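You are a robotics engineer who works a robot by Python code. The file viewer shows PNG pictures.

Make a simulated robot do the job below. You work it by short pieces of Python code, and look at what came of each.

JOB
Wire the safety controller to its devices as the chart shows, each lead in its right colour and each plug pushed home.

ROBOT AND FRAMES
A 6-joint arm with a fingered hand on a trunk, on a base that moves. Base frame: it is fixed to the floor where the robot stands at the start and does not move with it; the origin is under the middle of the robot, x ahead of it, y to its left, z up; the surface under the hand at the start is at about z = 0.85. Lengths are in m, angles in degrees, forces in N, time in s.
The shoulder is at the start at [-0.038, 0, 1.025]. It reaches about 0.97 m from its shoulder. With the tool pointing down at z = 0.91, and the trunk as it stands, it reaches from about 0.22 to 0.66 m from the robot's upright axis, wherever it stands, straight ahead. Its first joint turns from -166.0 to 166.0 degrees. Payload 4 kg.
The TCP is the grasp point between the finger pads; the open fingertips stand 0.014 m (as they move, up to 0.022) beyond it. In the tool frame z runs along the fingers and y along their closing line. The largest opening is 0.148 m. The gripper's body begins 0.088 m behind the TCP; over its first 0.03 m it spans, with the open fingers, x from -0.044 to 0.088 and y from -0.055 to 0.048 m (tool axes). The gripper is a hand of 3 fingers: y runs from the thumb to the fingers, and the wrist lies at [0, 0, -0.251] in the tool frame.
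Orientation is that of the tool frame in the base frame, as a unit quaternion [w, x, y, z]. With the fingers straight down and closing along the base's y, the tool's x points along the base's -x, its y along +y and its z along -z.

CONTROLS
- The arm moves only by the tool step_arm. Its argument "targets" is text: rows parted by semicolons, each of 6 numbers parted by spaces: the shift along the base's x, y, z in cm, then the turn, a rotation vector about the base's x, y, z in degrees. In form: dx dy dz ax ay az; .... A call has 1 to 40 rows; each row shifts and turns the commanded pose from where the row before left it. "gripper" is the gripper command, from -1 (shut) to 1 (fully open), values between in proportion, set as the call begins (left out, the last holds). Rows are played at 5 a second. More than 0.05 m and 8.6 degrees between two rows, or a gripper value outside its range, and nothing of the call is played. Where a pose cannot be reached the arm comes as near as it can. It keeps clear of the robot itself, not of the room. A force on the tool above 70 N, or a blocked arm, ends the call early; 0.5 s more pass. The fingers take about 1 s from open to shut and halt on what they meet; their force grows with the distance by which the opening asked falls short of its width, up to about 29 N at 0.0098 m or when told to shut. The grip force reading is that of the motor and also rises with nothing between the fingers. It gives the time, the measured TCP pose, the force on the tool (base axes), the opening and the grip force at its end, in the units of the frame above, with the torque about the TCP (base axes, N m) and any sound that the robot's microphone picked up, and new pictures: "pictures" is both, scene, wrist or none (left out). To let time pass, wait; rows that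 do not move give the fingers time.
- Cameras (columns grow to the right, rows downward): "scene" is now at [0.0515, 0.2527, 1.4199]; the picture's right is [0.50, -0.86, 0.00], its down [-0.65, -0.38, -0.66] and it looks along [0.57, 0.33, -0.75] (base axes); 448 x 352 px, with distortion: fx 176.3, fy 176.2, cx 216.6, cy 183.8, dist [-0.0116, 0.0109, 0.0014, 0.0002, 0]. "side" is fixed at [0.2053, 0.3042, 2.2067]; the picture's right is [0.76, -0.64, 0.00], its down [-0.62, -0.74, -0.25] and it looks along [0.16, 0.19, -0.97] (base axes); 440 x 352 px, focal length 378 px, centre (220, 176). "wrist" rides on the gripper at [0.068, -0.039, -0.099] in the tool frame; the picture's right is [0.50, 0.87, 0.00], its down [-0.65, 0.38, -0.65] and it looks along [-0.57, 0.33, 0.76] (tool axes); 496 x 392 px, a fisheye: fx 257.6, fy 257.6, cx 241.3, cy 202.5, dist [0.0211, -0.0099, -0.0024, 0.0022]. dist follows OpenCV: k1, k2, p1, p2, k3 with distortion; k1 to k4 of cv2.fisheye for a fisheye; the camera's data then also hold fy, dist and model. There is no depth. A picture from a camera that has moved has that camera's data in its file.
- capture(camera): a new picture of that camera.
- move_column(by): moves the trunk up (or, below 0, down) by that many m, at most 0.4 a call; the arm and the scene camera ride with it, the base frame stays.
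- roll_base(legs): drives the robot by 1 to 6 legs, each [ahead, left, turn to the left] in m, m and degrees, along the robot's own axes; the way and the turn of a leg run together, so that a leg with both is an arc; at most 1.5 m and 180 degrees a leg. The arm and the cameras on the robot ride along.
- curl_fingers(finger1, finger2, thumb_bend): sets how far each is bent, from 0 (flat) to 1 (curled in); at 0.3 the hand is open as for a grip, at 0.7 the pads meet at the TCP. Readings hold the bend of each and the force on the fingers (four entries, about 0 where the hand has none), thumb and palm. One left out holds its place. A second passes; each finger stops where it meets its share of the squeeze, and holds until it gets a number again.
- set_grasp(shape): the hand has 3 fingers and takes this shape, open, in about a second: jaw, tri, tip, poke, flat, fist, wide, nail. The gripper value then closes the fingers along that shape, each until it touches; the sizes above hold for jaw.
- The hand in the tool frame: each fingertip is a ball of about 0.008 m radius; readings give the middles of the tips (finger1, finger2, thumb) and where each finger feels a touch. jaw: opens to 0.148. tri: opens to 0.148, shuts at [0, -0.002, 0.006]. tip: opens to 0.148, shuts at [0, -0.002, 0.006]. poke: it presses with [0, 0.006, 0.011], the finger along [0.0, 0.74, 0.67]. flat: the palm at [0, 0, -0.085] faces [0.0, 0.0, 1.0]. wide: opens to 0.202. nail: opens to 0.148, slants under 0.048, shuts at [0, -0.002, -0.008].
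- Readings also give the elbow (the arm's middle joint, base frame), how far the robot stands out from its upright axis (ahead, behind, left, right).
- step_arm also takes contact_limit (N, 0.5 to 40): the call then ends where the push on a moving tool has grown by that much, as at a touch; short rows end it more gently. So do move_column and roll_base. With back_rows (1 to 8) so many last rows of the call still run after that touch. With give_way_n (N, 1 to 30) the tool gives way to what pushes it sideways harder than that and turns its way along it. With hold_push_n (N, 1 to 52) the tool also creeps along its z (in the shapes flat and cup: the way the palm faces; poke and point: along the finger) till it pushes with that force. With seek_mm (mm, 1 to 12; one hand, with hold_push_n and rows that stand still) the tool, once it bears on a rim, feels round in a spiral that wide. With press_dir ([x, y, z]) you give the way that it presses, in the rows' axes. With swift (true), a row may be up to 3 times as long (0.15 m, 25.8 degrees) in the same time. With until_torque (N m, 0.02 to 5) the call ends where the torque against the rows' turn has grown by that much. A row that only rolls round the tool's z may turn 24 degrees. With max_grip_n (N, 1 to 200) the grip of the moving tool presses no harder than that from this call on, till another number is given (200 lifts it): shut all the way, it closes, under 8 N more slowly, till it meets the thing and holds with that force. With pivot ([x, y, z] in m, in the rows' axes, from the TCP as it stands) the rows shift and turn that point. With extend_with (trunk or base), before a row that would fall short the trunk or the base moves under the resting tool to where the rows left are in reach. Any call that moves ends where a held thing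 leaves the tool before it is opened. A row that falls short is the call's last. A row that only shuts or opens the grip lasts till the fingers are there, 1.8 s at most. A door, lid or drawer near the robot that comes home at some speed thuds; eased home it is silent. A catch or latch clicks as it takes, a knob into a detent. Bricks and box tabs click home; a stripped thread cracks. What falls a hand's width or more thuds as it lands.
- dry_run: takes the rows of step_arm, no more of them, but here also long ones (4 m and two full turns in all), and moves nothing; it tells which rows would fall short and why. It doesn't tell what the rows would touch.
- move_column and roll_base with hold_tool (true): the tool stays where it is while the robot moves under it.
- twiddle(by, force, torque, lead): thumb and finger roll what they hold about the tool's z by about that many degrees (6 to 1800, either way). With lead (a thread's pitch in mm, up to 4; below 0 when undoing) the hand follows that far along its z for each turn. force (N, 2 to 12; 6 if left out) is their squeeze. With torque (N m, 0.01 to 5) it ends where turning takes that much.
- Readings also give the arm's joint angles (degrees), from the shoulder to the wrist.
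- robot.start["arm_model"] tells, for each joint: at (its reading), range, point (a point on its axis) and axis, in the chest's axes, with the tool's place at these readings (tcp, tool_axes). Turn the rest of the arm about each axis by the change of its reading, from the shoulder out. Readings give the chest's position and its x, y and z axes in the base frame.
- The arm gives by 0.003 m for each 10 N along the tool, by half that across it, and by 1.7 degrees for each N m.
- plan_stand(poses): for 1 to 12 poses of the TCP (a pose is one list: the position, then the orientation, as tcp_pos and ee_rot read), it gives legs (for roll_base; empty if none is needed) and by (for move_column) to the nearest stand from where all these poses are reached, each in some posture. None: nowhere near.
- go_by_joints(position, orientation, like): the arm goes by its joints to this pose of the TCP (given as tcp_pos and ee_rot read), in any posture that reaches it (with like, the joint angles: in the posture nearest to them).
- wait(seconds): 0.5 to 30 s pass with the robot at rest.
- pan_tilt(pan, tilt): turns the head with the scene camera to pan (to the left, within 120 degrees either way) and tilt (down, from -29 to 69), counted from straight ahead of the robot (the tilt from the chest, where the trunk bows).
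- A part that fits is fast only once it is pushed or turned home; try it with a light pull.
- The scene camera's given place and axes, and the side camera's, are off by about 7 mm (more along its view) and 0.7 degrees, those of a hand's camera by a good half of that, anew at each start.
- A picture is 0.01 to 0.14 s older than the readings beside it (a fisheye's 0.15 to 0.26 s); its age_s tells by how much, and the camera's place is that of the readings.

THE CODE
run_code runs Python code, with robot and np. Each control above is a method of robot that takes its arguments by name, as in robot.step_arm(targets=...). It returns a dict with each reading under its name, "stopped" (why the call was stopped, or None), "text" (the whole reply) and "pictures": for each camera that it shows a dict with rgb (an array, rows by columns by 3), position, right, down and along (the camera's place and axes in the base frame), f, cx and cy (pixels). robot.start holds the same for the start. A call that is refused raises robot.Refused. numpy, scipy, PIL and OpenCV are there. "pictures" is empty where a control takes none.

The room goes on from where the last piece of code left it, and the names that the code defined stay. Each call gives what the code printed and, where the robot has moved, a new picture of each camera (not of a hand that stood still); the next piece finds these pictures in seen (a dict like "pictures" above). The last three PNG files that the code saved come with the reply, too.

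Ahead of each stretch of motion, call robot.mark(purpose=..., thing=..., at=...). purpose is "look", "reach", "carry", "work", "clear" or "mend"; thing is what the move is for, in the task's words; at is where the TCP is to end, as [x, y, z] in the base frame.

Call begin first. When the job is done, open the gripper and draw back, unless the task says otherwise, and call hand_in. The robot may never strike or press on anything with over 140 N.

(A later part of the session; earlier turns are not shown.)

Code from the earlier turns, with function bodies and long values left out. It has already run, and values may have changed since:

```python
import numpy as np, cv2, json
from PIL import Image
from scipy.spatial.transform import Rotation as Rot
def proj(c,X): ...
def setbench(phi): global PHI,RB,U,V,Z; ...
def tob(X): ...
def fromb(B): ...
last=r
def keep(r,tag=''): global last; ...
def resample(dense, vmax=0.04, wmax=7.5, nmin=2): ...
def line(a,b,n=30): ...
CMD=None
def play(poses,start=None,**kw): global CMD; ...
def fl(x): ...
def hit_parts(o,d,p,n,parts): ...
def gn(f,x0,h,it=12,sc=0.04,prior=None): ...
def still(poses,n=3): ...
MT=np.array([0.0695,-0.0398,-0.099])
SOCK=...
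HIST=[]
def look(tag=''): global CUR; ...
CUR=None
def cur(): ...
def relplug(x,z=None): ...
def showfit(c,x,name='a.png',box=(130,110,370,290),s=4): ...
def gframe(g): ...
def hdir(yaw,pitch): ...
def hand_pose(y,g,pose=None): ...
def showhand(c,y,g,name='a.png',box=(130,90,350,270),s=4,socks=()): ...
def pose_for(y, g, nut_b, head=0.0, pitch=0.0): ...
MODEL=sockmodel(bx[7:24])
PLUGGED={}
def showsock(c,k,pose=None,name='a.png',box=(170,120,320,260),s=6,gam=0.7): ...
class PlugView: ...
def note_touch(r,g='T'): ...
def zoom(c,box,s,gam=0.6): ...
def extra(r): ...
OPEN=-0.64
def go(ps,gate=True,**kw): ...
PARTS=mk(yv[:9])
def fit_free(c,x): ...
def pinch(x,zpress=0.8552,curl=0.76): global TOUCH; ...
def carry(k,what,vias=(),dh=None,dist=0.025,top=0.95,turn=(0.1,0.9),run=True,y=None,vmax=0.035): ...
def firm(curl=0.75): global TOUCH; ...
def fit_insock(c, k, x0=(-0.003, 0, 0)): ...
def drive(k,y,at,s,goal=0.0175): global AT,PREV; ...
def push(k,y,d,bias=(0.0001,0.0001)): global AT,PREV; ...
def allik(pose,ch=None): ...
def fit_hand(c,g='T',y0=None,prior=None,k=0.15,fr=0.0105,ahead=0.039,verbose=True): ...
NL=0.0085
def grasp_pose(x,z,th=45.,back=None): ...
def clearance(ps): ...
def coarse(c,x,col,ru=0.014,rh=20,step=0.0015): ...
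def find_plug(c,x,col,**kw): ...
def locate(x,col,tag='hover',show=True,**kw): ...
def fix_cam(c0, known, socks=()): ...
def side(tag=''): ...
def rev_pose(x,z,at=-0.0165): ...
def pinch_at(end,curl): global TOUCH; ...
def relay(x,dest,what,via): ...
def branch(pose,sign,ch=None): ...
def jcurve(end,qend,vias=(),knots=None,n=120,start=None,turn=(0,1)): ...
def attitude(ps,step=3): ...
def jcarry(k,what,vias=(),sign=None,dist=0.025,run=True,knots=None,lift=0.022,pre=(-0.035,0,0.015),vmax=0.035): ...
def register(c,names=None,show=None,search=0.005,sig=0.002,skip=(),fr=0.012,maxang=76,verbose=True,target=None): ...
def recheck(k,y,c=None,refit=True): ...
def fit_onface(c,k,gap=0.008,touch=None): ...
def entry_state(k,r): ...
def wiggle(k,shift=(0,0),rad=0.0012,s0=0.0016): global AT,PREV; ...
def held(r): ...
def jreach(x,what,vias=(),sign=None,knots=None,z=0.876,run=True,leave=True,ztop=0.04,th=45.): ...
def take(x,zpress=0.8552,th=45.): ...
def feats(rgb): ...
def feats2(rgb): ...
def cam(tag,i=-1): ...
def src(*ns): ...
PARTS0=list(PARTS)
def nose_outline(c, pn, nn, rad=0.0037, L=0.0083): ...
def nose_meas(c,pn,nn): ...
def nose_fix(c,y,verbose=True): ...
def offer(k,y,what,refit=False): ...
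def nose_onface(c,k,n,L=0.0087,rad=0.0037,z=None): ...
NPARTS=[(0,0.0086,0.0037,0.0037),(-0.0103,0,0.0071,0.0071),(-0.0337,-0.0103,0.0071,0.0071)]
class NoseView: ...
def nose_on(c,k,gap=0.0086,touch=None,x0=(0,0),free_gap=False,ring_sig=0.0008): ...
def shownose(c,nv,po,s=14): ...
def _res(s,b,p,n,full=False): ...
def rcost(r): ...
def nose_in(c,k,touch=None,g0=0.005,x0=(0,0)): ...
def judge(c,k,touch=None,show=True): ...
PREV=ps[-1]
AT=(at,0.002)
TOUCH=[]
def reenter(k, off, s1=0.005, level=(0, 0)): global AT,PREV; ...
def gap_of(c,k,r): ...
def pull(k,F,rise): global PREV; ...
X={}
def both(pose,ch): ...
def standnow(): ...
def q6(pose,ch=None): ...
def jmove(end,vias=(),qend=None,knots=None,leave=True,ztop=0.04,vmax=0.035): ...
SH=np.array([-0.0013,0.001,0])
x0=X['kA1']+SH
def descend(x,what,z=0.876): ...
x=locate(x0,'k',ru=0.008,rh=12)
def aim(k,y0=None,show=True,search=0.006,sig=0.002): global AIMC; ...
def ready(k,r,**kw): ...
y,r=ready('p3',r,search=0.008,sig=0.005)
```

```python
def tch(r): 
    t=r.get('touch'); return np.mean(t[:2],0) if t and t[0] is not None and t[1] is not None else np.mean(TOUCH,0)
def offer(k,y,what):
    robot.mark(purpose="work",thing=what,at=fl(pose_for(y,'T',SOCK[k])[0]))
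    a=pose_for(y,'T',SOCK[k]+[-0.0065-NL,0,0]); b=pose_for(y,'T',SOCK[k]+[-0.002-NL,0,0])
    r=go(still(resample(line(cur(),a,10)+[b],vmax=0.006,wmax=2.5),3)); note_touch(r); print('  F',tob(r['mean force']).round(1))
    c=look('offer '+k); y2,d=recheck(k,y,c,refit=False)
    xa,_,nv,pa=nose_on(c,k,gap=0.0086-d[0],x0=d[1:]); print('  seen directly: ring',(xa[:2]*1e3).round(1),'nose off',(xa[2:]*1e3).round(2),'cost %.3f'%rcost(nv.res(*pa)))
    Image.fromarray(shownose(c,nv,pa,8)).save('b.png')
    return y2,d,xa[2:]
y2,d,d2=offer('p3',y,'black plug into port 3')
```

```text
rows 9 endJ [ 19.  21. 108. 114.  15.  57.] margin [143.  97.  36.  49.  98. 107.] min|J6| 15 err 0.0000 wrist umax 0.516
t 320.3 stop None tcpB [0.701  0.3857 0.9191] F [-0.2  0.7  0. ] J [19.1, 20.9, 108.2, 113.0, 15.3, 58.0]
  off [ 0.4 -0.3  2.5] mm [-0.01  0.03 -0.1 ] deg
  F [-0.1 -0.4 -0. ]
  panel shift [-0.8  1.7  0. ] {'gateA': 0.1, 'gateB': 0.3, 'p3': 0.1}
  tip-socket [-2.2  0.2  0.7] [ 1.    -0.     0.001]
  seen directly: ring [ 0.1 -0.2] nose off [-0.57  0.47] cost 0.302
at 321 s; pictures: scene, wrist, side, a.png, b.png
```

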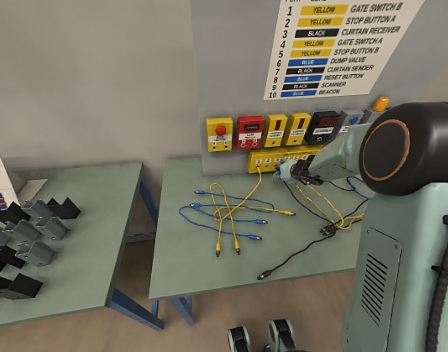

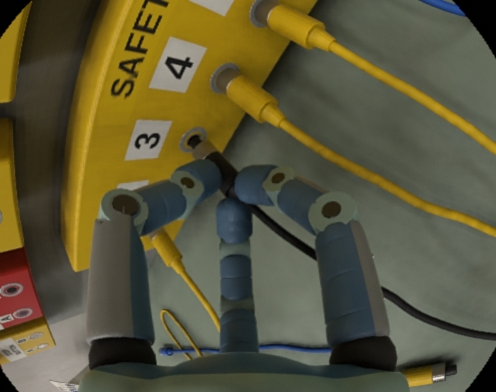

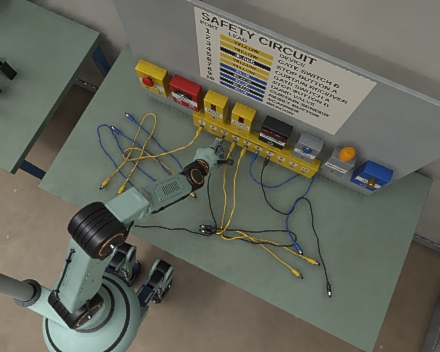

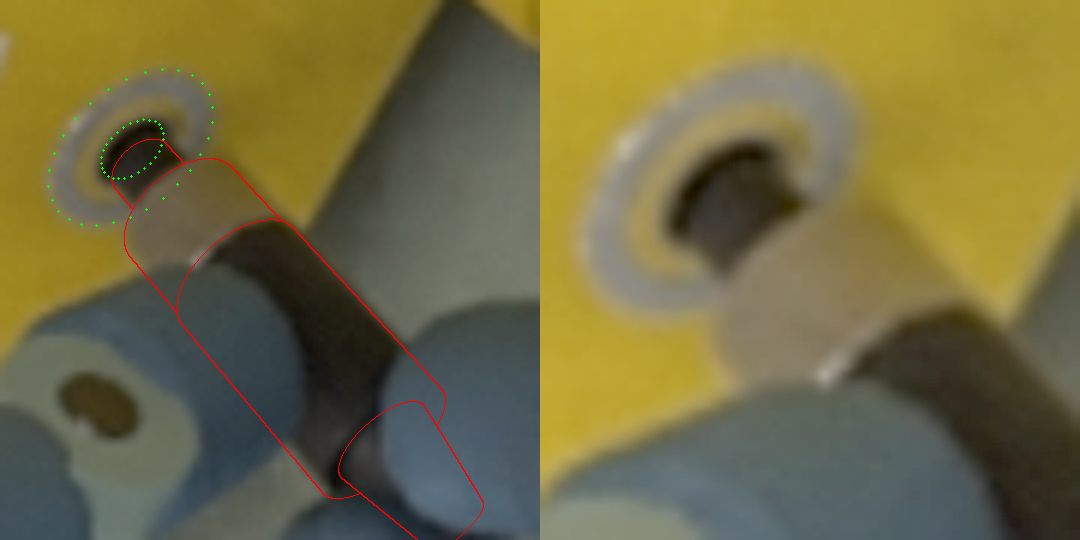

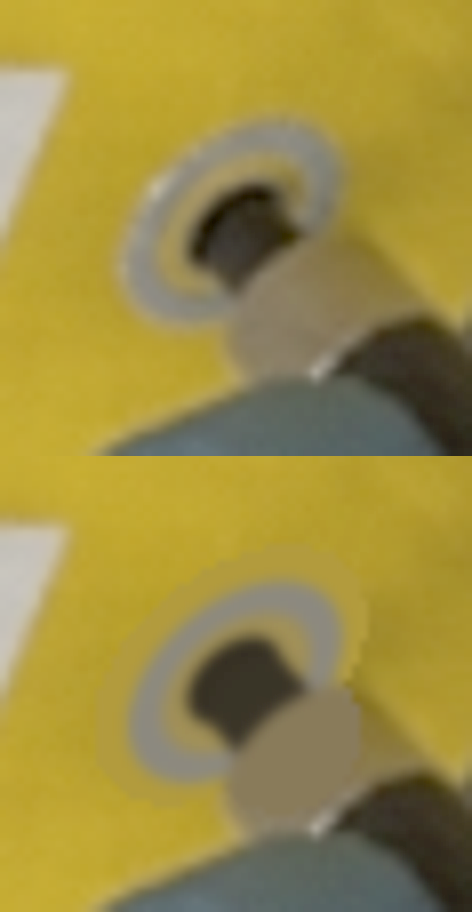

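```python
S_keep={k:v.copy() for k,v in SOCK.items()}
def _layers(s,b,p,n):
    rh,r0,r1,hh=RING
    def rad(u): X=s.o+s.d*((u-s.o[0])/s.d[:,0])[:,None]; return np.hypot(X[:,1]-b[1],X[:,2]-b[2])
    ra=rad(b[0]); rb=rad(b[0]-hh); e=s.px/s.ss; st=lambda x:np.clip(x/e+.5,0,1)
    ring=np.maximum(st(rb-r0)*st(r1-rb),st(ra-r0)*st(r1-ra)); hole=st(rh-ra)*(1-ring); gap=st(r0+0.001-rb)*(1-ring)*(1-hole)
    if p is None: return [hole,gap,ring,0*ra,0*ra]
    lab,t=hit_parts(s.ow,s.dw,p,n,NPARTS); front_=(s.o[0]+s.d[:,0]*t<b[0])&(lab>0); nose=(front_&(lab==1))*1.; nut=(front_&(lab>1))*1.; bg=1-nose-nut
    return [hole*bg,gap*bg,ring*bg,nose,nut]
NoseView.layers=_layers
out=[]
for tag,ks in(('aim p3',['p3']),('aim p7 b',['p7','p8']),('offer p7',['p8']),('aim p1',['p1','p2']),('aim p6',['p6','p7'])):
    k_=cam(tag); PL=dict(PLUGGED); PLUGGED.clear(); PLUGGED.update({a:b for a,b in PL.items() if a in (('p4','p5') if tag=='aim p1' else ('p4','p5','p1') if tag=='aim p6' else ('p4','p5','p1','p6'))}); register(k_,verbose=False,sig=0.004); PLUGGED.clear(); PLUGGED.update(PL)
    for kk in ks:
        nv=NoseView(k_,SOCK[kk],rad=0.0135)
        def f(x):
            global RING
            RING=x[2:]; return nv.res(SOCK[kk]+[0,x[0],x[1]],None,None)
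        x_,e=gn(f,[0,0,.0042,.007,.0103,.0005],[1.5e-4]*6,it=20,sc=0.02); print(tag,kk,(x_*1e3).round(2),'%.3f'%rcost(f(x_))); out.append(x_)
for k in SOCK: SOCK[k]=S_keep[k]
print(np.median(out,0)*1e3)
```

```text
aim p3 p3 [ 0.23 -0.31  4.37  6.91 10.45 -0.58] 0.093
aim p7 b p7 [ 0.1  -0.08  4.34  6.79 10.48 -0.48] 0.107
aim p7 b p8 [ 0.09 -0.23  4.31  7.06 10.36 -0.6 ] 0.105
offer p7 p8 [ 0.01 -0.11  4.29  7.12 10.34 -0.49] 0.103
aim p1 p1 [ 0.18 -0.1   4.36  6.94 10.44 -0.62] 0.134
aim p1 p2 [ 0.1  -0.35  4.31  7.18 10.38 -0.68] 0.126
aim p6 p6 [ 0.1  -0.09  4.34  6.84 10.49 -0.42] 0.093
aim p6 p7 [ 0.12 -0.31  4.32  7.11 10.37 -0.55] 0.103
[ 0.1013 -0.1692  4.3297  6.9998 10.4111 -0.5662]
at 321 s; pictures: none, as the robot has not moved
```

```python
RING=np.array([0.00433,0.0070,0.0104,-0.00055])
c=cam('offer p3'); xa,_,nv,pa=nose_on(c,'p3',gap=0.0086-d[0],x0=d[1:]); print((xa*1e3).round(2),rcost(nv.res(*pa))); d2=xa[2:]
def enter(k,d,s1=0.0045):
    global PREV,AT
    p,R=cur(); p0=p-fromb(d); at=lambda s:(p0+U*s+Z*0.25*max(0,s-0.001),R)
    ps=[(p0+U*min(d[0]+0.0003,-0.0005),R)]+[at(s) for s in(0.0005,0.0025,s1,s1,s1,s1)]
    r=play(ps); PREV=ps[-1]; AT=(at,s1); print('  force',tob(r['mean force']).round(1),r['finger forces'][:2])
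    c=look('entry'); register(c,skip=[k],verbose=False); return judge(c,k,touch=tch(r))
def is_in(res): return res[1]<0.0073 and res[3]<res[2]
def home(k,lead):
    ok=drive(k,None,AT[0],AT[1]); print('  HOME' if ok else '  NOT HOME')
    if ok: PLUGGED[k]=lead
    return ok
res=enter('p3',np.r_[d[0],(d[1:]+d2)/2])
if is_in(res): home('p3','kA')
```

```text
[ 0.49 -0.72 -0.79  0.88] 0.21737235166548702
t 325.6 stop None tcpB [0.7036 0.3859 0.9186] F [-10.3   0.    0.5] J [18.9, 21.4, 107.4, 111.5, 14.8, 59.7]
  off [-3.9 -0.   0.4] mm [-0.07  0.37 -0.03] deg
  force [-9.   0.5 -0.2] [10.6, 11.2]
  on rim: ring [ 0.2 -0.4] nose off [ 1.13 -3.  ] cost 0.268 | in hole: gap 10.1 cost 0.310
at 326 s; pictures: scene, wrist, side, a.png
```

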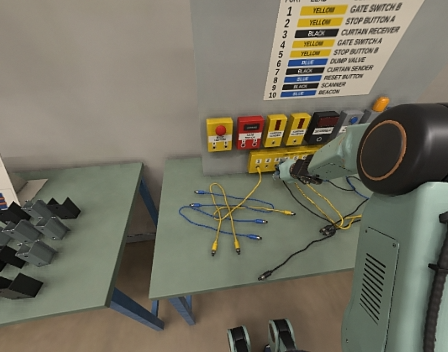

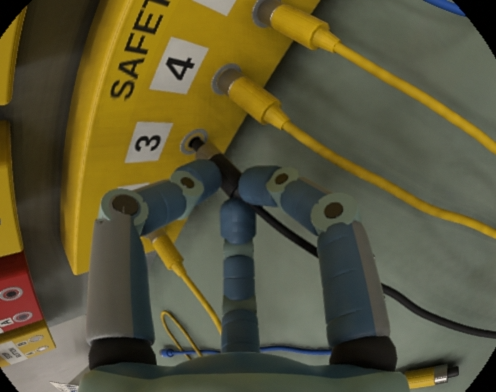

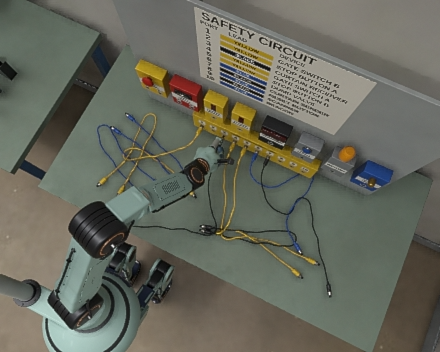

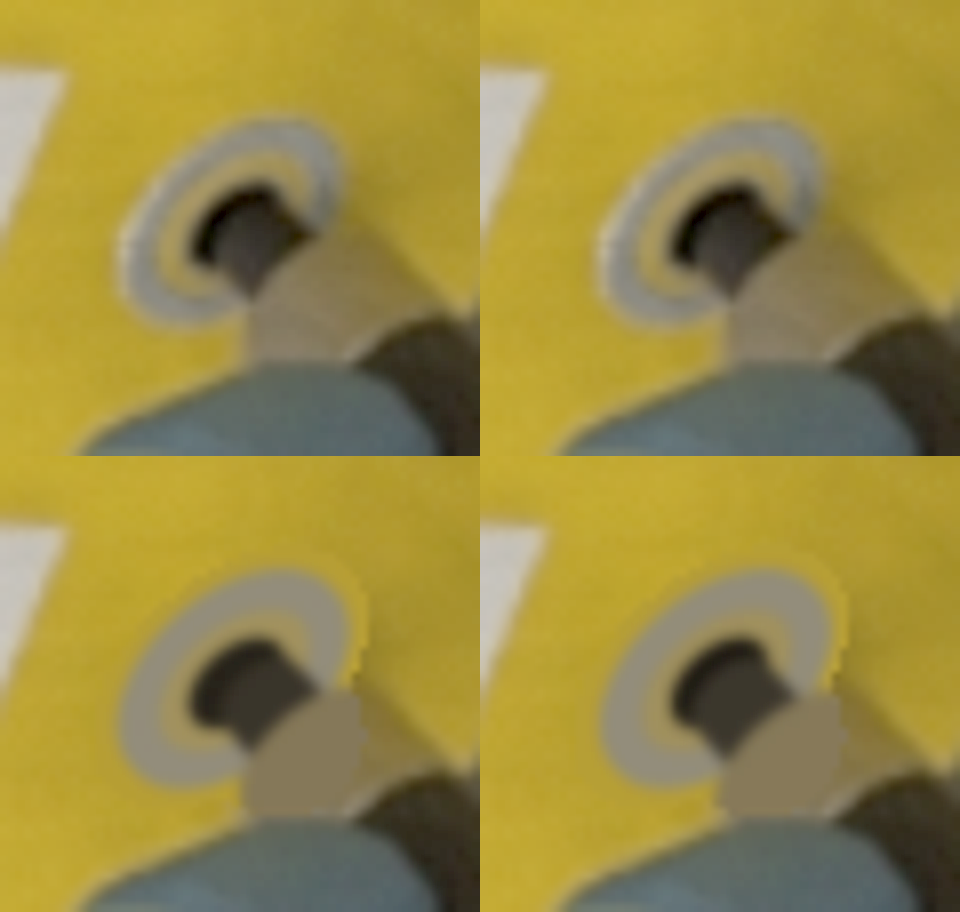

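```python
c=cam('entry'); t=c['tcp']+c['R']@tch(last); xa,_,nv,pa=nose_on(c,'p3',touch=tch(last)); print('nut-touch %.1f'%(np.linalg.norm(pa[1]-t)*1e3),tob(pa[2]).round(3),SOCK['p3']-MODEL['p3'],tch(last),c['tips'][:2].mean(0))
def reenter(k,off,s1=0.0045,level=(0,0),ds=0.):
    # ds: how much nearer the face is than thought
    global PREV,AT
    at0=AT[0]; sh=fromb([-ds,-off[0],-off[1]]); p0,R0=at0(0); piv=fromb(SOCK[k]+[0,off[0],off[1]])
    Q=Rot.from_rotvec(-Z*np.radians(level[0])+V*np.radians(level[1])).as_matrix(); p1=piv+Q@(p0-piv)+sh; R1=Q@R0
    at=lambda s:(p1+U*s+Z*0.25*max(0,s-0.001),R1); mid=line(at0(-0.0015-ds),at(-0.0015),3)[1:] if np.abs(level).max()>2 else [at(-0.0015)]
    ps=([at0(0.001-ds)] if AT[1]+ds>0.003 else [])+[at0(-0.0015-ds)]+mid+[at(-0.0008),at(0.001),at(0.003)]+[at(s1)]*4
    r=play(ps,start=PREV); PREV=ps[-1]; AT=(at,s1); print('  force',tob(r['mean force']).round(1),r['finger forces'][:2])
    c=look('entry'); register(c,skip=[k],verbose=False); return judge(c,k,touch=tch(r))
robot.mark(purpose="mend",thing="black plug into port 3",at=fl(AT[0](0.002)[0]))
res=reenter('p3',res[0],ds=0.0022)
if is_in(res): robot.mark(purpose="work",thing="black plug into port 3",at=fl(AT[0](0.017)[0])); home('p3','kA')
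```

```text
nut-touch 38.9 [ 1.     0.009 -0.019] [-0.0007  0.0018 -0.0002] [0.     0.0022 0.006 ] [0.0009 0.0021 0.0037]
t 328.8 stop None tcpB [0.7043 0.3843 0.9206] F [-2.2  0.6 -0.2] J [19.1, 21.0, 107.5, 111.0, 15.1, 60.1]
  off [-1.  -0.5 -0.6] mm [-0.03  0.1  -0.08] deg
  force [-1.7  0.5 -0.1] [8.4, 9.1]
  on rim: ring [1.1 0.4] nose off [-0.99  0.14] cost 0.232 | in hole: gap 7.9 cost 0.243
at 329 s; pictures: scene, wrist, side, a.png
```

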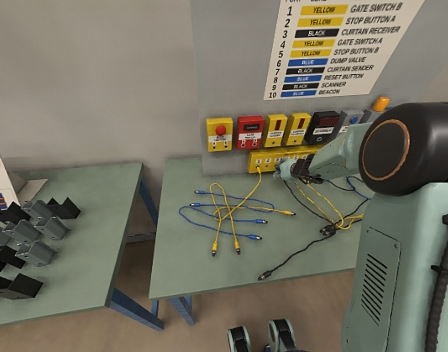

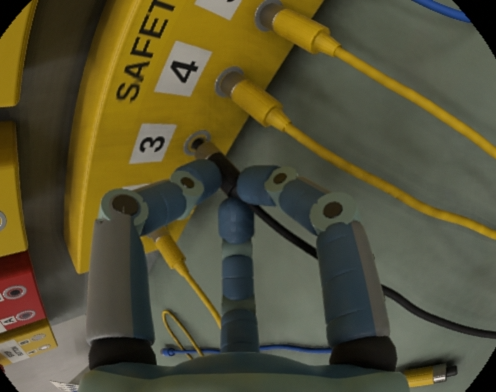

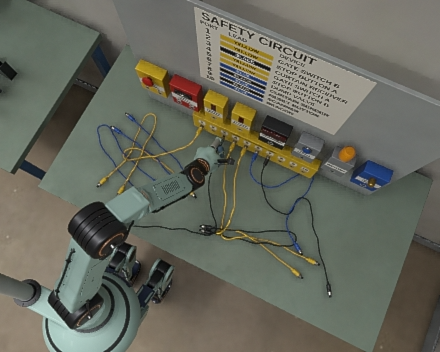

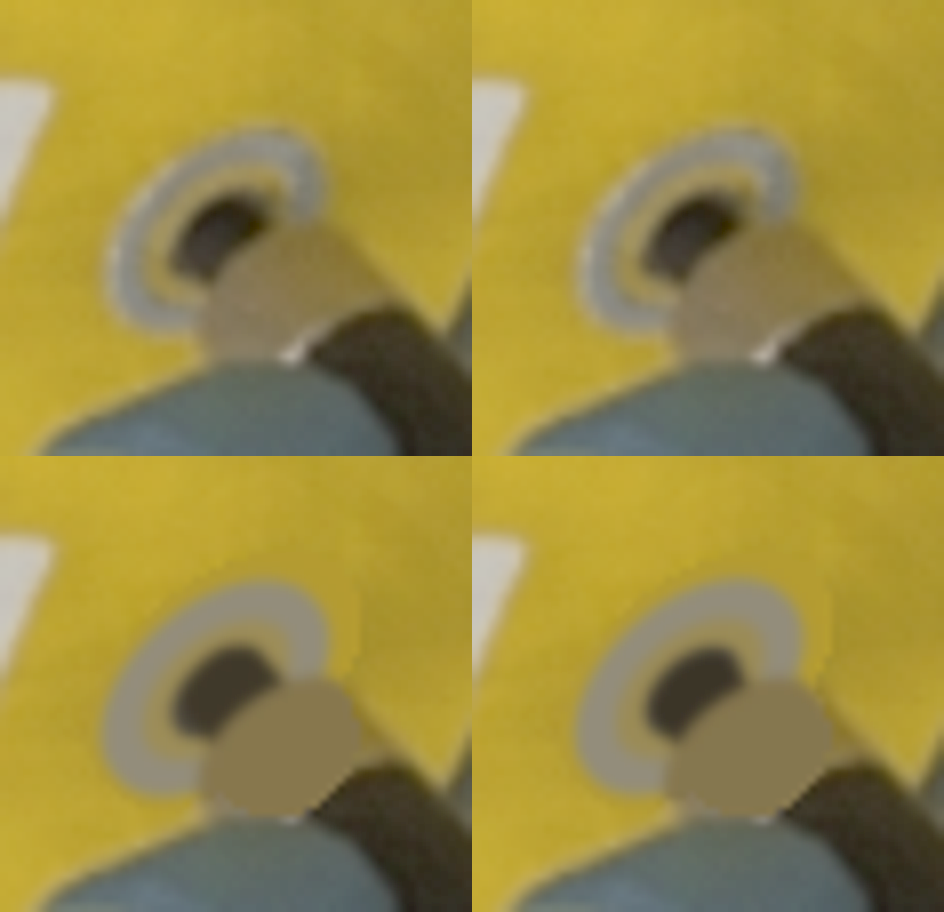

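```python
def further(k,s1):
    global PREV,AT
    at,s0=AT; ps=[at((s0+s1)/2)]+[at(s1)]*4; r=play(ps,start=PREV); PREV=ps[-1]; AT=(at,s1); print('  force',tob(r['mean force']).round(1),r['finger forces'][:2],r.get('heard'))
    c=look('entry'); register(c,skip=[k],verbose=False); return judge(c,k,touch=tch(r))
robot.mark(purpose="work",thing="black plug into port 3",at=fl(AT[0](0.017)[0]))
res=further('p3',0.008)
if is_in(res): home('p3','kA')
```

```text
t 330.9 stop None tcpB [0.7049 0.3835 0.9235] F [-4.7  0.7 -0.5] J [19.1, 21.1, 107.0, 109.2, 14.9, 61.9]
  off [-3.9 -1.3  1.5] mm [-0.09  0.11  0.07] deg
  force [-5.5  0.8 -0.3] [9.3, 11.1] None
  on rim: ring [ 0.4 -0.3] nose off [-1.36  0.36] cost 0.437 | in hole: gap 6.3 cost 0.351
t 335.6 stop None tcpB [0.7143 0.3832 0.9246] F [-9.7  0.9 -0.5] J [18.8, 21.9, 104.9, 104.5, 14.1, 66.9]
  off [-4.1 -1.6  0.2] mm [-0.07  0.37 -0.03] deg
  push 9.7 N snap [10.6, 11.9]
t 336.9 stop None tcpB [0.7113 0.3847 0.9212] F [ 3.3 -1.2 -0.8] J [18.9, 21.7, 106.2, 109.7, 14.8, 61.6]
  off [ 2.2 -0.1  0.9] mm [-0.1  -0.07 -0.01] deg
  pull 3.1 N None gap 11.8 mm dir [ 0.99  0.06 -0.11] cost 0.466
  NOT HOME
at 337 s; pictures: scene, wrist, side, a.png
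```

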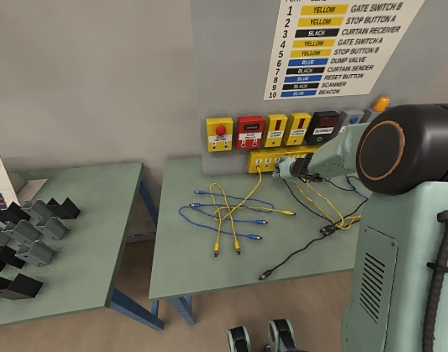

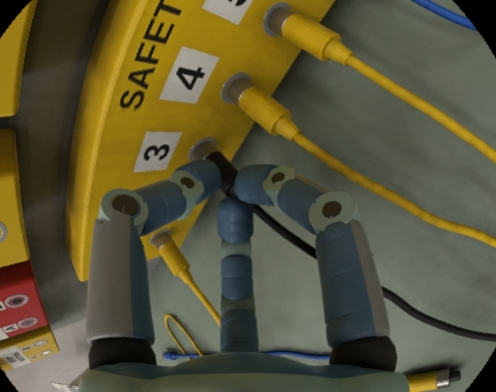

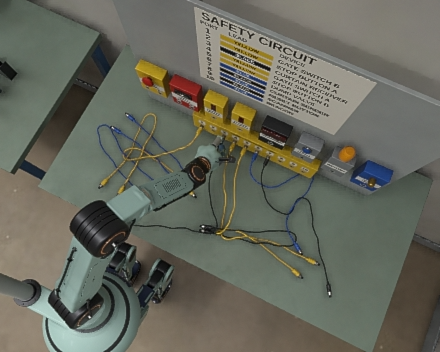

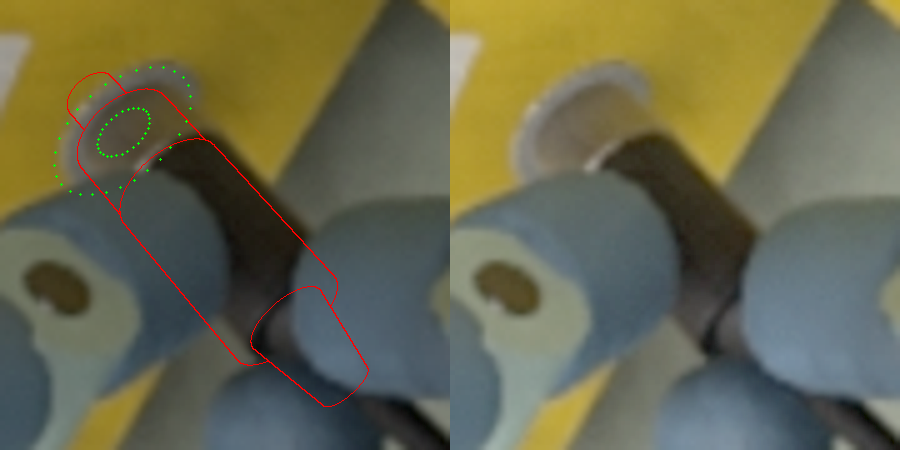

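```python
PLUGGED['p3']='kA'
cs=[cam('aim p3'),cam('offer p3'),cam('entry',-3),cam('entry',-2),cam('pull p3')]
ims=[]
for k_ in cs:
    im=zoom(k_,(178,122,262,214),4,0.55); ims.append(im); print(tob(k_['tcp']).round(4),tob(k_['tcp_read']).round(4),k_['tips'][:2].mean(0))
    for gx in range(0,im.shape[1],40): im[::4,gx]=(255,0,0)
    for gy in range(0,im.shape[0],40): im[gy,::4]=(255,0,0)
Image.fromarray(np.hstack(ims)).save('a.png')
for h in HIST[-16:]: print(h[0],h[2].round(4),None if h[3] is None else ((h[2]-h[3])*1e3).round(1))
```

```text
[0.6752 0.3848 0.9212] [0.6761 0.3839 0.9221] [ 0.0001 -0.0003  0.0037]
[0.7008 0.3856 0.9181] [0.701  0.3857 0.9191] [ 0.0003 -0.0002  0.0034]
[0.7037 0.3859 0.9171] [0.7036 0.3859 0.9186] [0.0009 0.0021 0.0037]
[0.7033 0.3866 0.9196] [0.7043 0.3843 0.9206] [0.0008 0.001  0.0034]
[0.7085 0.3837 0.9201] [0.7113 0.3847 0.9212] [0.0002 0.0002 0.0031]
aim p7 b [0.6763 0.2075 0.9233] [ 0.3 -0.1 -0.1]
offer p7 [0.6984 0.2099 0.9213] [-0.   1.7  0.8]
entry [0.7038 0.2092 0.9233] [-2.2  0.1  0.6]
nosnap [0.7107 0.2096 0.9241] [-6.8  0.5 -1.4]
light [0.7021 0.209  0.9217] [ 0.1 -0.2  0.1]
entry [0.7027 0.2087 0.9211] [-2.4 -1.3  0.3]
entry [0.7037 0.2078 0.9234] [-1.8 -1.9  1.1]
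pull p7 [0.71   0.208  0.9218] [ 1.2 -1.6  0.5]
at L [0.3674 0.5073 0.9605] [  1.  460.2  -0.5]
hover [0.3686 0.5188 0.8884] [-1.   2.   1.4]
aim p3 [0.6752 0.3848 0.9212] [-0.3  1.1 -1.7]
offer p3 [0.7008 0.3856 0.9181] [ 0.2 -0.4  1.5]
entry [0.7037 0.3859 0.9171] [-3.8 -0.  -1. ]
entry [0.7033 0.3866 0.9196] [-2.1  1.8 -1.6]
entry [0.7055 0.3846 0.9219] [-3.3 -0.2 -0.2]
pull p3 [0.7085 0.3837 0.9201] [-0.6 -1.1 -0.1]
at 337 s; pictures: a.png
```

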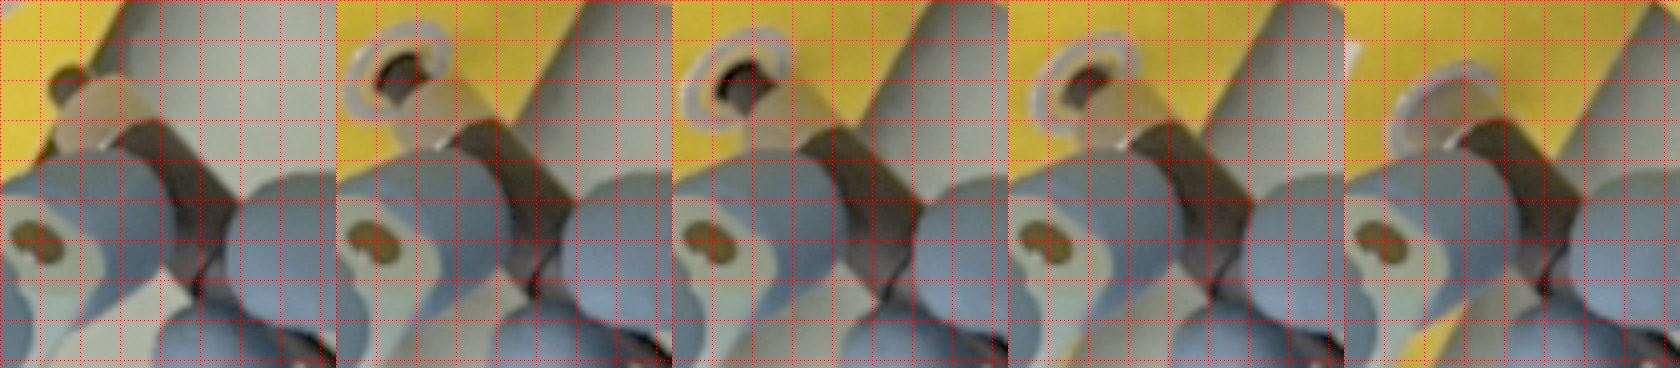

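```python
G=gframe('T')
def raydepth(c,y): p=c['tcp']+c['R']@G@(y[:3]+hdir(y[3],y[4])*NL); return np.linalg.norm(p-c['position'])
TRUE={}
Y0={'aim p3':[0.0423,0.0012,-0.005,2.6,-2.3],'aim p7 b':[0.0436,0.0077,-0.0027,8.94,6.03],'aim p5':[0.0436,0.0045,-0.0077,5.03,-1.3],'aim p1':[0.0429,-0.001,-0.0084,-3.49,-1.8],'aim p6':[0.0437,0.0026,-0.0025,3.7,8.8]}
dtrue={'aim p3':0.0034,'aim p7 b':-0.002,'aim p5':0,'aim p1':0,'aim p6':np.nan}
def fit_free5(c,y0,parts,wprior=0.0):
    pose=lambda y:(c['tcp']+c['R']@G@y[:3],c['R']@G@hdir(y[3],y[4])); y=np.array(y0,float); mid=G.T@c['tips'][:2].mean(0)
    def pri(y):
        d=hdir(y[3],y[4]); at=y[:3]+d*(mid[0]-y[0])/d[0]-mid; return np.repeat(np.array([at[1]/0.001,(at[2]+0.0012)/0.0015])*wprior,25)
    old=list(PARTS); PARTS[:]=parts
    for mg in(0.004,0.004):
        pv=PlugView(c,*pose(y),margin=mg,fr=0.0105); y,e=gn(lambda y:np.r_[pv.res(*pose(y)),pri(y)],y,[2e-4,2e-4,3e-4,.7,1.],it=20)
    PARTS[:]=old; d=hdir(y[3],y[4]); return y,e,y[:3]+d*(mid[0]-y[0])/d[0]-mid
P1=[(0,0.0086,0.0037,0.0037),(-0.0103,0,0.0071,0.0071),(-0.0337,-0.0103,0.0071,0.0071),PARTS0[3]]
for tag in Y0:
    k_=cam(tag); y0=np.array(Y0[tag]); d0=raydepth(k_,y0); print(tag,'depth %.1f'%(d0*1e3),'truth %+.1f'%(dtrue[tag]*1e3),'tips',(G.T@k_['tips'][:2].mean(0)*1e3).round(1))
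    for nm,P in(('P0',PARTS0),('P1',P1)):
        for w in(0,0.03):
            yy,e,at_=fit_free5(k_,y0,P,w); print('   ',nm,w,'%+.1f'%((raydepth(k_,yy)-d0)*1e3),(yy[:3]*1e3).round(1),yy[3:].round(1),(at_[1:]*1e3).round(1),'%.4f'%e)
```

```text
aim p3 depth 162.0 truth +3.4 tips [ 2.8 -0.1 -2.4]
    P0 0 +0.5 [42.4  1.7 -5.3] [ 2.9 -2.2] [-0.2 -1.4] 0.0276
    P0 0.03 +1.6 [42.9  2.3 -6. ] [ 3.6 -2.8] [-0.1 -1.7] 0.0274
    P1 0 -0.2 [41.6  1.3 -4.8] [ 3.9 -4.3] [-1.3  0.4] 0.0279
    P1 0.03 +3.0 [43.2  3.  -7. ] [ 4.6 -4.3] [-0.2 -1.6] 0.0276
aim p7 b depth 164.0 truth -2.0 tips [ 1.5  1.1 -2.5]
    P0 0 +6.7 [47.1 11.8 -7.1] [9.  8.5] [  3.5 -11.5] 0.0282
    P0 0.03 -2.5 [41.8  7.  -1.1] [9.2 7.2] [-0.7 -3.7] 0.0287
    P1 0 +12.4 [ 50.1  14.8 -11. ] [8.5 8.6] [  6.4 -15.9] 0.0290
    P1 0.03 -0.3 [42.6  7.9 -2.6] [10.5  4.8] [-0.7 -3.6] 0.0298
aim p5 depth 166.2 truth +0.0 tips [ 2.2  0.3 -3.4]
    P0 0 +0.3 [43.7  4.7 -7.9] [ 5.1 -1.3] [ 0.7 -3.5] 0.0270
    P0 0.03 -1.1 [42.8  4.  -6.9] [ 5.6 -2.1] [-0.2 -1.9] 0.0268
    P1 0 +0.1 [43.5  4.6 -7.8] [ 5.3 -2. ] [ 0.5 -2.9] 0.0278
    P1 0.03 +0.0 [43.2  4.5 -7.7] [ 6. -3.] [-0.  -2.1] 0.0279
aim p1 depth 163.2 truth +0.0 tips [ 3.6  0.5 -3.8]
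    P0 0 +2.4 [ 44.4   0.1 -10.2] [-4.4 -0.3] [ 2.8 -6.2] 0.0207
    P0 0.03 -0.3 [42.7 -1.1 -8.2] [-3.5 -1.8] [ 0.8 -3.2] 0.0215
    P1 0 +3.6 [ 44.5   0.7 -11.1] [-3.1 -2.3] [ 2.4 -5.7] 0.0211
    P1 0.03 +0.5 [42.6 -0.7 -8.8] [-2.1 -3.4] [ 0.3 -2.7] 0.0218
aim p6 depth 160.8 truth +nan tips [ 1.1 -0.3 -3.1]
    P0 0 +3.1 [45.7  4.2 -4.7] [ 2.7 10.7] [  2.3 -10. ] 0.0250
    P0 0.03 +0.0 [43.7  2.6 -2.5] [3.7 8.8] [ 0.1 -6. ] 0.0261
    P1 0 +3.7 [45.5  4.4 -5.1] [4.  8.5] [ 1.5 -8.7] 0.0261
    P1 0.03 +1.8 [44.2  3.4 -3.8] [5.  6.7] [-0.1 -5.8] 0.0269
at 337 s; pictures: none, as the robot has not moved
```

```python
def sight(y,pose=None):
    p,R=pose or cur(); tip=p+R@G@(y[:3]+hdir(y[3],y[4])*NL); r_=tip-(p+R@MT); return tob(r_/np.linalg.norm(r_))
def offer(k,y,what,roll=0.,dl=0.0065):
    e0=pose_for(y,'T',SOCK[k]+[-NL,0,0],roll=roll) if roll else pose_for(y,'T',SOCK[k]+[-NL,0,0]); r_=sight(y,e0)
    robot.mark(purpose="work",thing=what,at=fl(e0[0]+U*NL))
    b=(e0[0]-fromb(r_)*dl,e0[1]); a=(b[0]-U*0.004+Z*0.001,e0[1])
    r=go(still(resample(line(cur(),a,10)+[b],vmax=0.006,wmax=2.5),3)); note_touch(r); print('  F',tob(r['mean force']).round(1))
    c=look('offer '+k); register(c,target=(k,*hand_pose(y,'T'))); pn,nn=hand_pose(y,'T'); d=tob(pn+nn*NL)-SOCK[k]
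    xa,_,nv,pa=nose_on(c,k,gap=0.0086-d[0],x0=d[1:],touch=tch(r)); d2=np.r_[d[0],xa[2:]]; off=lambda d:((d-r_*d[0]/r_[0])[1:]*1e3).round(2)
    print('  tip-socket',(d*1e3).round(1),'off the sight line: by the earlier fit',off(d),'seen now',off(d2),'ring',(xa[:2]*1e3).round(1),'cost %.3f'%rcost(nv.res(*pa)))
    im=shownose(c,nv,pa,8); h=im.shape[0]//2; Image.fromarray(np.hstack([im[:h],im[h:]])).save('a.png')
    return d,d2,r_
def enter(k,d,r_,s1=0.005,over=0.0028):
    global PREV,AT
    p,R=cur(); p0=p-fromb(d); at=lambda s:(p0+U*s+Z*0.25*max(0,s-0.001),R); rw=fromb(r_); lat=rw-U*r_[0]
    ps=[(p0+rw*a,R) for a in(-0.0055,-0.0035,-0.0015,0.0007,over,over)]+[(p0+U*0.0035+lat*over*0.6,R)]+[at(s1)]*4
    r=play(ps); PREV=ps[-1]; AT=(at,s1); F=-tob(r['mean force'])[0]; print('  force',tob(r['mean force']).round(1),r['finger forces'][:2])
    c=look('entry'); register(c,skip=[k],verbose=False); return judge(c,k,touch=tch(r))+(F,)
def pull(k,F,rise):
    global PREV
    back=F/1500+0.003; t=(PREV[0]-U*back-Z*rise,PREV[1]); ps=[(PREV[0]+(t[0]-PREV[0])*a,t[1]) for a in(.35,.7,1,1,1)]
    r=play(ps,start=PREV); PREV=t; Fp=tob(r['ft_force'])[0]*.5+tob(r['mean force'])[0]*.5
    c=look('pull '+k); register(c,skip=[k],verbose=False); x_,e,po=fit_insock(c,k,(-0.001,0,0)); print('  pull %.1f N'%Fp,r.get('heard'),'gap %.1f mm'%(-x_[0]*1e3),'yaw,pitch',x_[1:].round(1),'e %.3f'%e)
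    uv=np.round(proj(c,fromb(SOCK[k]))[0]).astype(int); a,b=uv-[24,26]
    Image.fromarray(np.hstack([showsock(c,k,None,None,box=(a,b,a+90,b+90),s=5),zoom(c,(a,b,a+90,b+90),5)])).save('a.png')
    return Fp>1.2
Dn=side(); x0,e=find_plug(Dn,X['yA1'],'y'); print(x0,e,q6(grasp_pose(x0,0.876))*57.3); x0=x0+SH
ps=jreach(x0,'yellow lead for port 2',vias=[(0.55,0.50,0.98),(0.46,0.64,0.96)],sign=1,run=False)
```

```text
[  0.4196   0.703  165.7057] 0.022492965369879894 [-11.618   32.1032  90.639   16.5062  88.2176  20.0811]
  clearance palm, wrist, camera, thumb [0.067 0.088 0.065 0.017] lowest tcp 0.887
  head/pitch/roll [(-2, 2, 0), (15, 1, -7), (43, -2, -11), (72, -6, -11), (102, -8, -9), (131, -6, -5), (160, -2, -1), (165, 0, 0)]
rows 31 endJ [-12.  32.  91.  17.  88.  20.] margin [137.  86.  26.  55.  25. 105.] min|J6| 15 err 0.0000 wrist umax 0.607
at 341 s; pictures: none, as the robot has not moved
```

```python
r=jreach(x0,'yellow lead for port 2',vias=[(0.55,0.50,0.98),(0.46,0.64,0.96)],sign=1); x=locate(x0,'y',ru=0.009,rh=12)
```

```text
clearance palm, wrist, camera, thumb [0.067 0.088 0.065 0.017] lowest tcp 0.887
  head/pitch/roll [(-2, 2, 0), (15, 1, -7), (43, -2, -11), (72, -6, -11), (102, -8, -9), (131, -6, -5), (160, -2, -1), (165, 0, 0)]
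rows 31 endJ [-12.  32.  91.  17.  88.  20.] margin [137.  86.  26.  55.  25. 105.] min|J6| 15 err 0.0000 wrist umax 0.607
t 347.7 stop None tcpB [0.4371 0.7004 0.8862] F [ 0.2  0.4 -0.8] J [-11.9, 32.5, 90.3, 16.5, 88.3, 20.7]
  off [ 1.8  0.7 -0.8] mm [-0.32  0.17 -0.15] deg
  plug [  0.4232   0.709  165.4988] e 0.024 tips rel [[-38.2, -12.4, 16.5], [-38.6, 24.5, 16.3]]
at 348 s; pictures: scene, wrist, side, a.png
```

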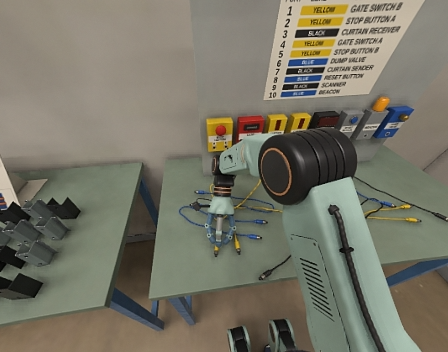

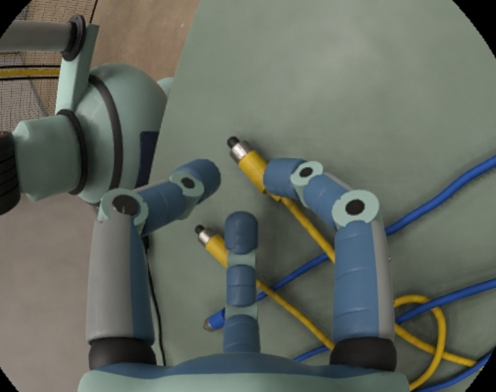

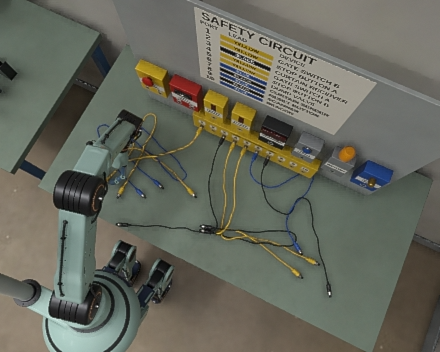

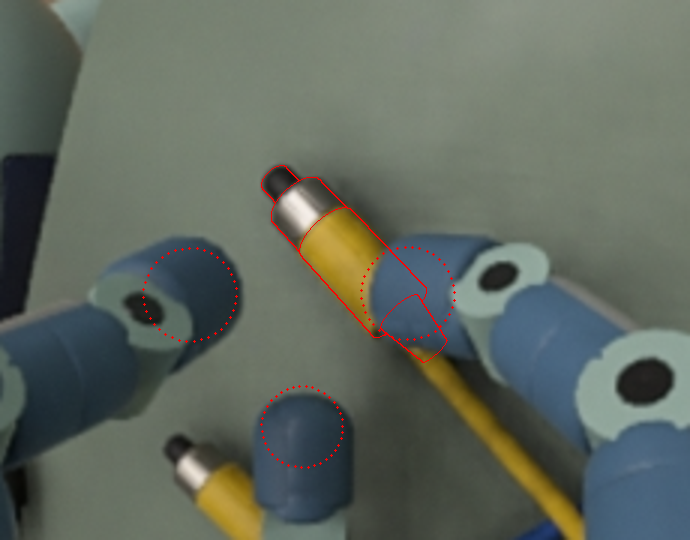

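```python
def locate(x,col,tag='hover',show=True,**kw):
    global CUR
    c=look(tag); zs=[c['tcp'][2],c['tcp_read'][2]]+([CMD[0][2]] if CMD is not None else []); dz=np.mean(zs)-c['tcp'][2]
    c['position']=np.array(c['position'])+Z*dz; c['tcp']=c['tcp']+Z*dz; CUR=(c['tcp'],CUR[1],CUR[2])
    x2,e=find_plug(c,x,col,**kw); print('  plug',x2,'e %.3f'%e,'dz %.1f'%(dz*1e3),'tips rel',relplug(x2)[:2].tolist())
    if show: showfit(c,x2,box=(140,80,370,260),s=3)
    return x2
x=locate(x,'y',ru=0.005,rh=8)
r=take(x)
vias=[(0.45,0.66,0.94),(0.52,0.52,0.965),(0.59,0.44,0.955)]
ps=jcarry('p2','yellow lead to port 2',vias=vias,sign=1,run=False)
```

```text
plug [  0.4226   0.7088 165.9182] e 0.023 dz 1.1 tips rel [[-38.9, -12.7, 17.6], [-38.9, 24.2, 17.4]]
t 352.5 stop None tcpB [0.4404 0.7057 0.867 ] F [ 0.7 -0.4  5.2] J [-12.1, 34.8, 89.2, 17.0, 87.0, 20.1]
  off [0.8 1.2 0.8] mm [ 0.16  0.11 -0.29] deg
  pressed [3.1, 2.7] stop None
open 0.0118 grip 4.2 bend [0.69, 0.69, 0.63] ff [4.1, 3.9, 0.1, 0.0, 0.0, 0.0] tips [[0.0109, 0.0034, 0.0055], [-0.0102, 0.0036, 0.0037], [0.0, -0.0211, 0.0061]] touch [[0.0039, 0.0031, 0.0061], [-0.0036, 0.004, 0.0058], None] tq [0.01, 0.0, -0.01]
open 0.0085 grip 9.1 bend [0.71, 0.71, 0.63] ff [8.9, 9.2, 0.0, 0.0, 0.0, 0.0] tips [[0.0087, -0.0003, 0.0028], [-0.0095, -0.0002, 0.0034], [0.0, -0.0211, 0.0061]] touch [[0.0038, 0.0002, 0.005], [-0.0039, -0.0005, 0.0051], None] tq [-0.01, 0.0, -0.02]
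  clearance palm, wrist, camera, thumb [0.095 0.083 0.089 0.048] lowest tcp 0.882
  head/pitch/roll [(165, 0, 0), (148, -3, -3), (129, -5, -6), (109, -6, -8), (90, -6, -10), (71, -5, -11), (52, -3, -11), (33, -1, -10), (14, 0, -5), (0, 0, 0), (0, 0, 0)]
rows 32 endJ [ 16.  17. 113. 109.  13.  61.] margin [138.  85.  20.  55.  27. 111.] min|J6| 13 err 0.0000 wrist umax 0.613
at 355 s; pictures: scene, wrist, side, a.png
```

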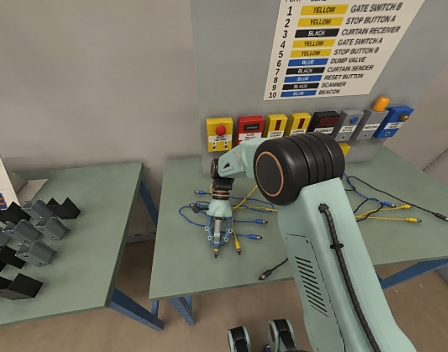

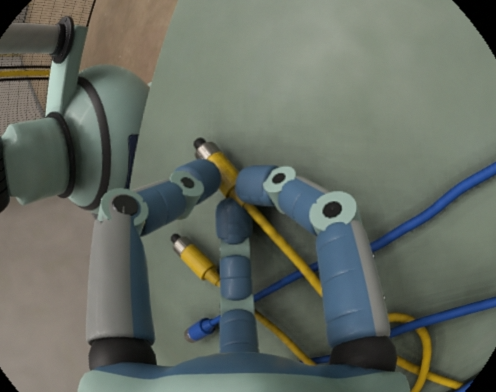

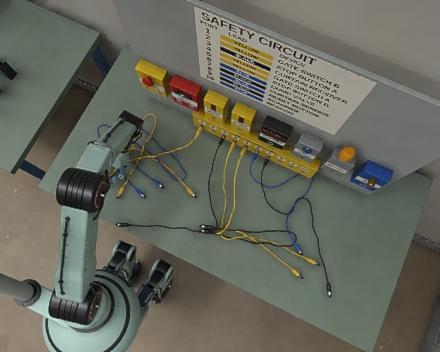

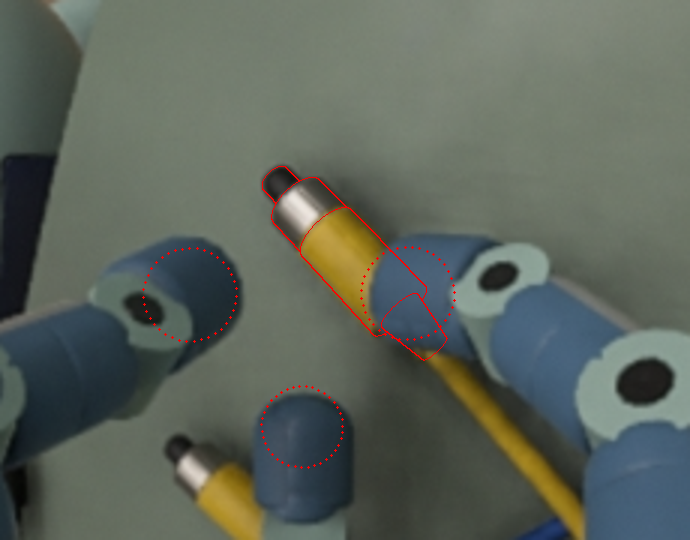

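```python
r=jcarry('p2','yellow lead to port 2',vias=vias,sign=1)
y,r=ready('p2',r)
```

```text
clearance palm, wrist, camera, thumb [0.095 0.083 0.089 0.048] lowest tcp 0.882
  head/pitch/roll [(165, 0, 0), (148, -3, -3), (129, -5, -6), (109, -6, -8), (90, -6, -10), (71, -5, -11), (52, -3, -11), (33, -1, -10), (14, 0, -5), (0, 0, 0), (0, 0, 0)]
rows 32 endJ [ 16.  17. 113. 109.  13.  61.] margin [138.  85.  20.  55.  27. 111.] min|J6| 13 err 0.0000 wrist umax 0.613
t 362.4 stop None tcpB [0.6771 0.4259 0.9233] F [-0.   0.2 -0.4] J [15.8, 16.6, 113.1, 108.4, 13.6, 62.0]
  off [-0.  -1.6  0.8] mm [-0.02  0.12  0.49] deg
open 0.0085 grip 8.7 bend [0.71, 0.71, 0.63] ff [8.2, 8.3, 0.0, 0.0, 0.0, 0.0] tips [[0.0083, -0.0001, 0.0027], [-0.0088, 0.0008, 0.0041], [0.0, -0.0211, 0.0061]] touch [[0.0041, 0.0005, 0.005], [-0.0044, 0.0015, 0.0054], None] tq [0.04, 0.01, 0.0]
  panel shift [-0.3  2.   0.8] {'p2': 0.0, 'stopB': 0.4}
  in hand: nut [42.   2.6 -5.5] yaw,pitch [ 3.2 -1. ] ahead of touch 39.0 axis off touch [ 0.3 -0.4] tip [50.5  3.1 -5.6] e 0.030
  nose off px [ 0.23 -0.2  -0.39] -> mm side, along [-0.19 -0.  ] n 19 res 0.17
  y [42.   2.5 -5.6] [ 3.  -1.2] tip-socket [-27.5   1.7   2.2] dir [ 0.998  0.059 -0.024] nut-tips [39.8  2.2 -2.9]
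at 363 s; pictures: scene, wrist, side, a.png
```

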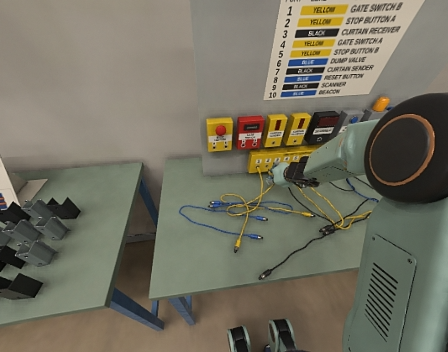

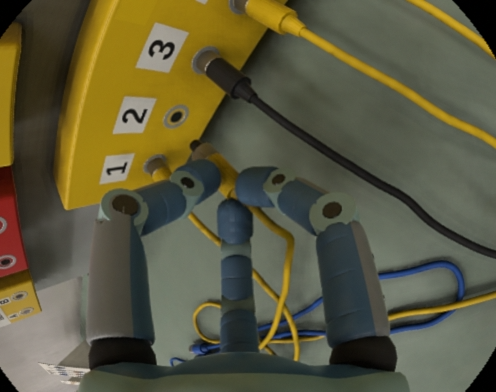

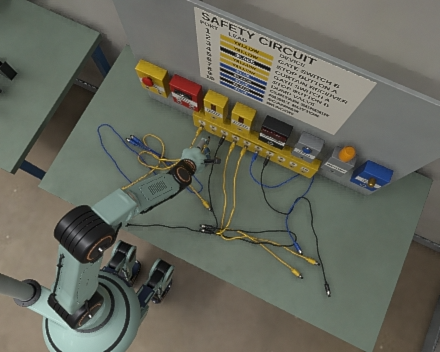

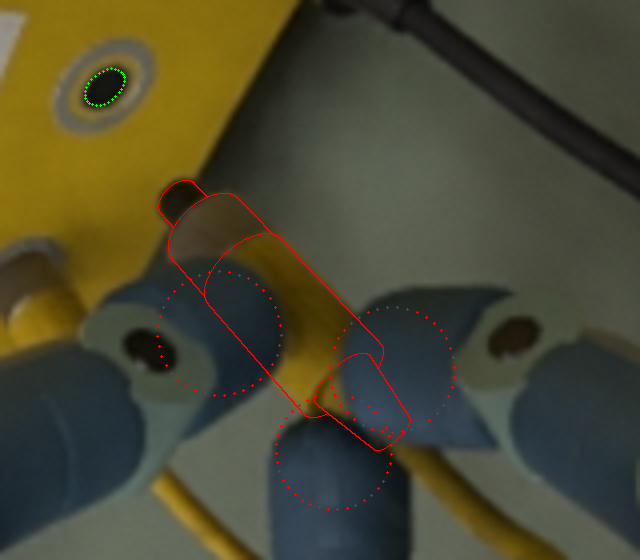

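```python
_register=register
PANEL_U=-0.0015
def register(c,sig=0.002,**kw):
    if PANEL_U is not None:
        du=PANEL_U-(SOCK['p5']-MODEL['p5'])[0]
        for k in SOCK: SOCK[k]=SOCK[k]+[du,0,0]
        sig=np.array([0.0006,sig,sig])
    return _register(c,sig=sig,**kw)
register(AIMC,sig=0.004)
d,d2,r_=offer('p2',y,'yellow plug into port 2')
```

```text
panel shift [-0.9  1.6  1.2] {'p2': 0.0, 'stopB': 0.7}
rows 9 endJ [ 14.  19. 110. 116.  11.  58.] margin [148.  99.  34.  47. 102. 110.] min|J6| 11 err 0.0000 wrist umax 0.519
t 365.5 stop None tcpB [0.6985 0.4252 0.9259] F [-0.2  0.7 -0.7] J [14.2, 18.6, 109.9, 117.4, 10.7, 57.0]
  off [-0.9 -0.2  1.5] mm [ 0.13 -0.07 -0.29] deg
  F [-0.2  0.4 -0.3]
  panel shift [-1.3  2.1  1.3] {'stopB': 0.5, 'gateA': 0.9, 'p2': 0.1}
  tip-socket [-4.7 -3.1  4.9] off the sight line: by the earlier fit [0.16 0.05] seen now [-0.42  0.09] ring [ 0.6 -0.9] cost 0.191
at 366 s; pictures: scene, wrist, side, a.png
```

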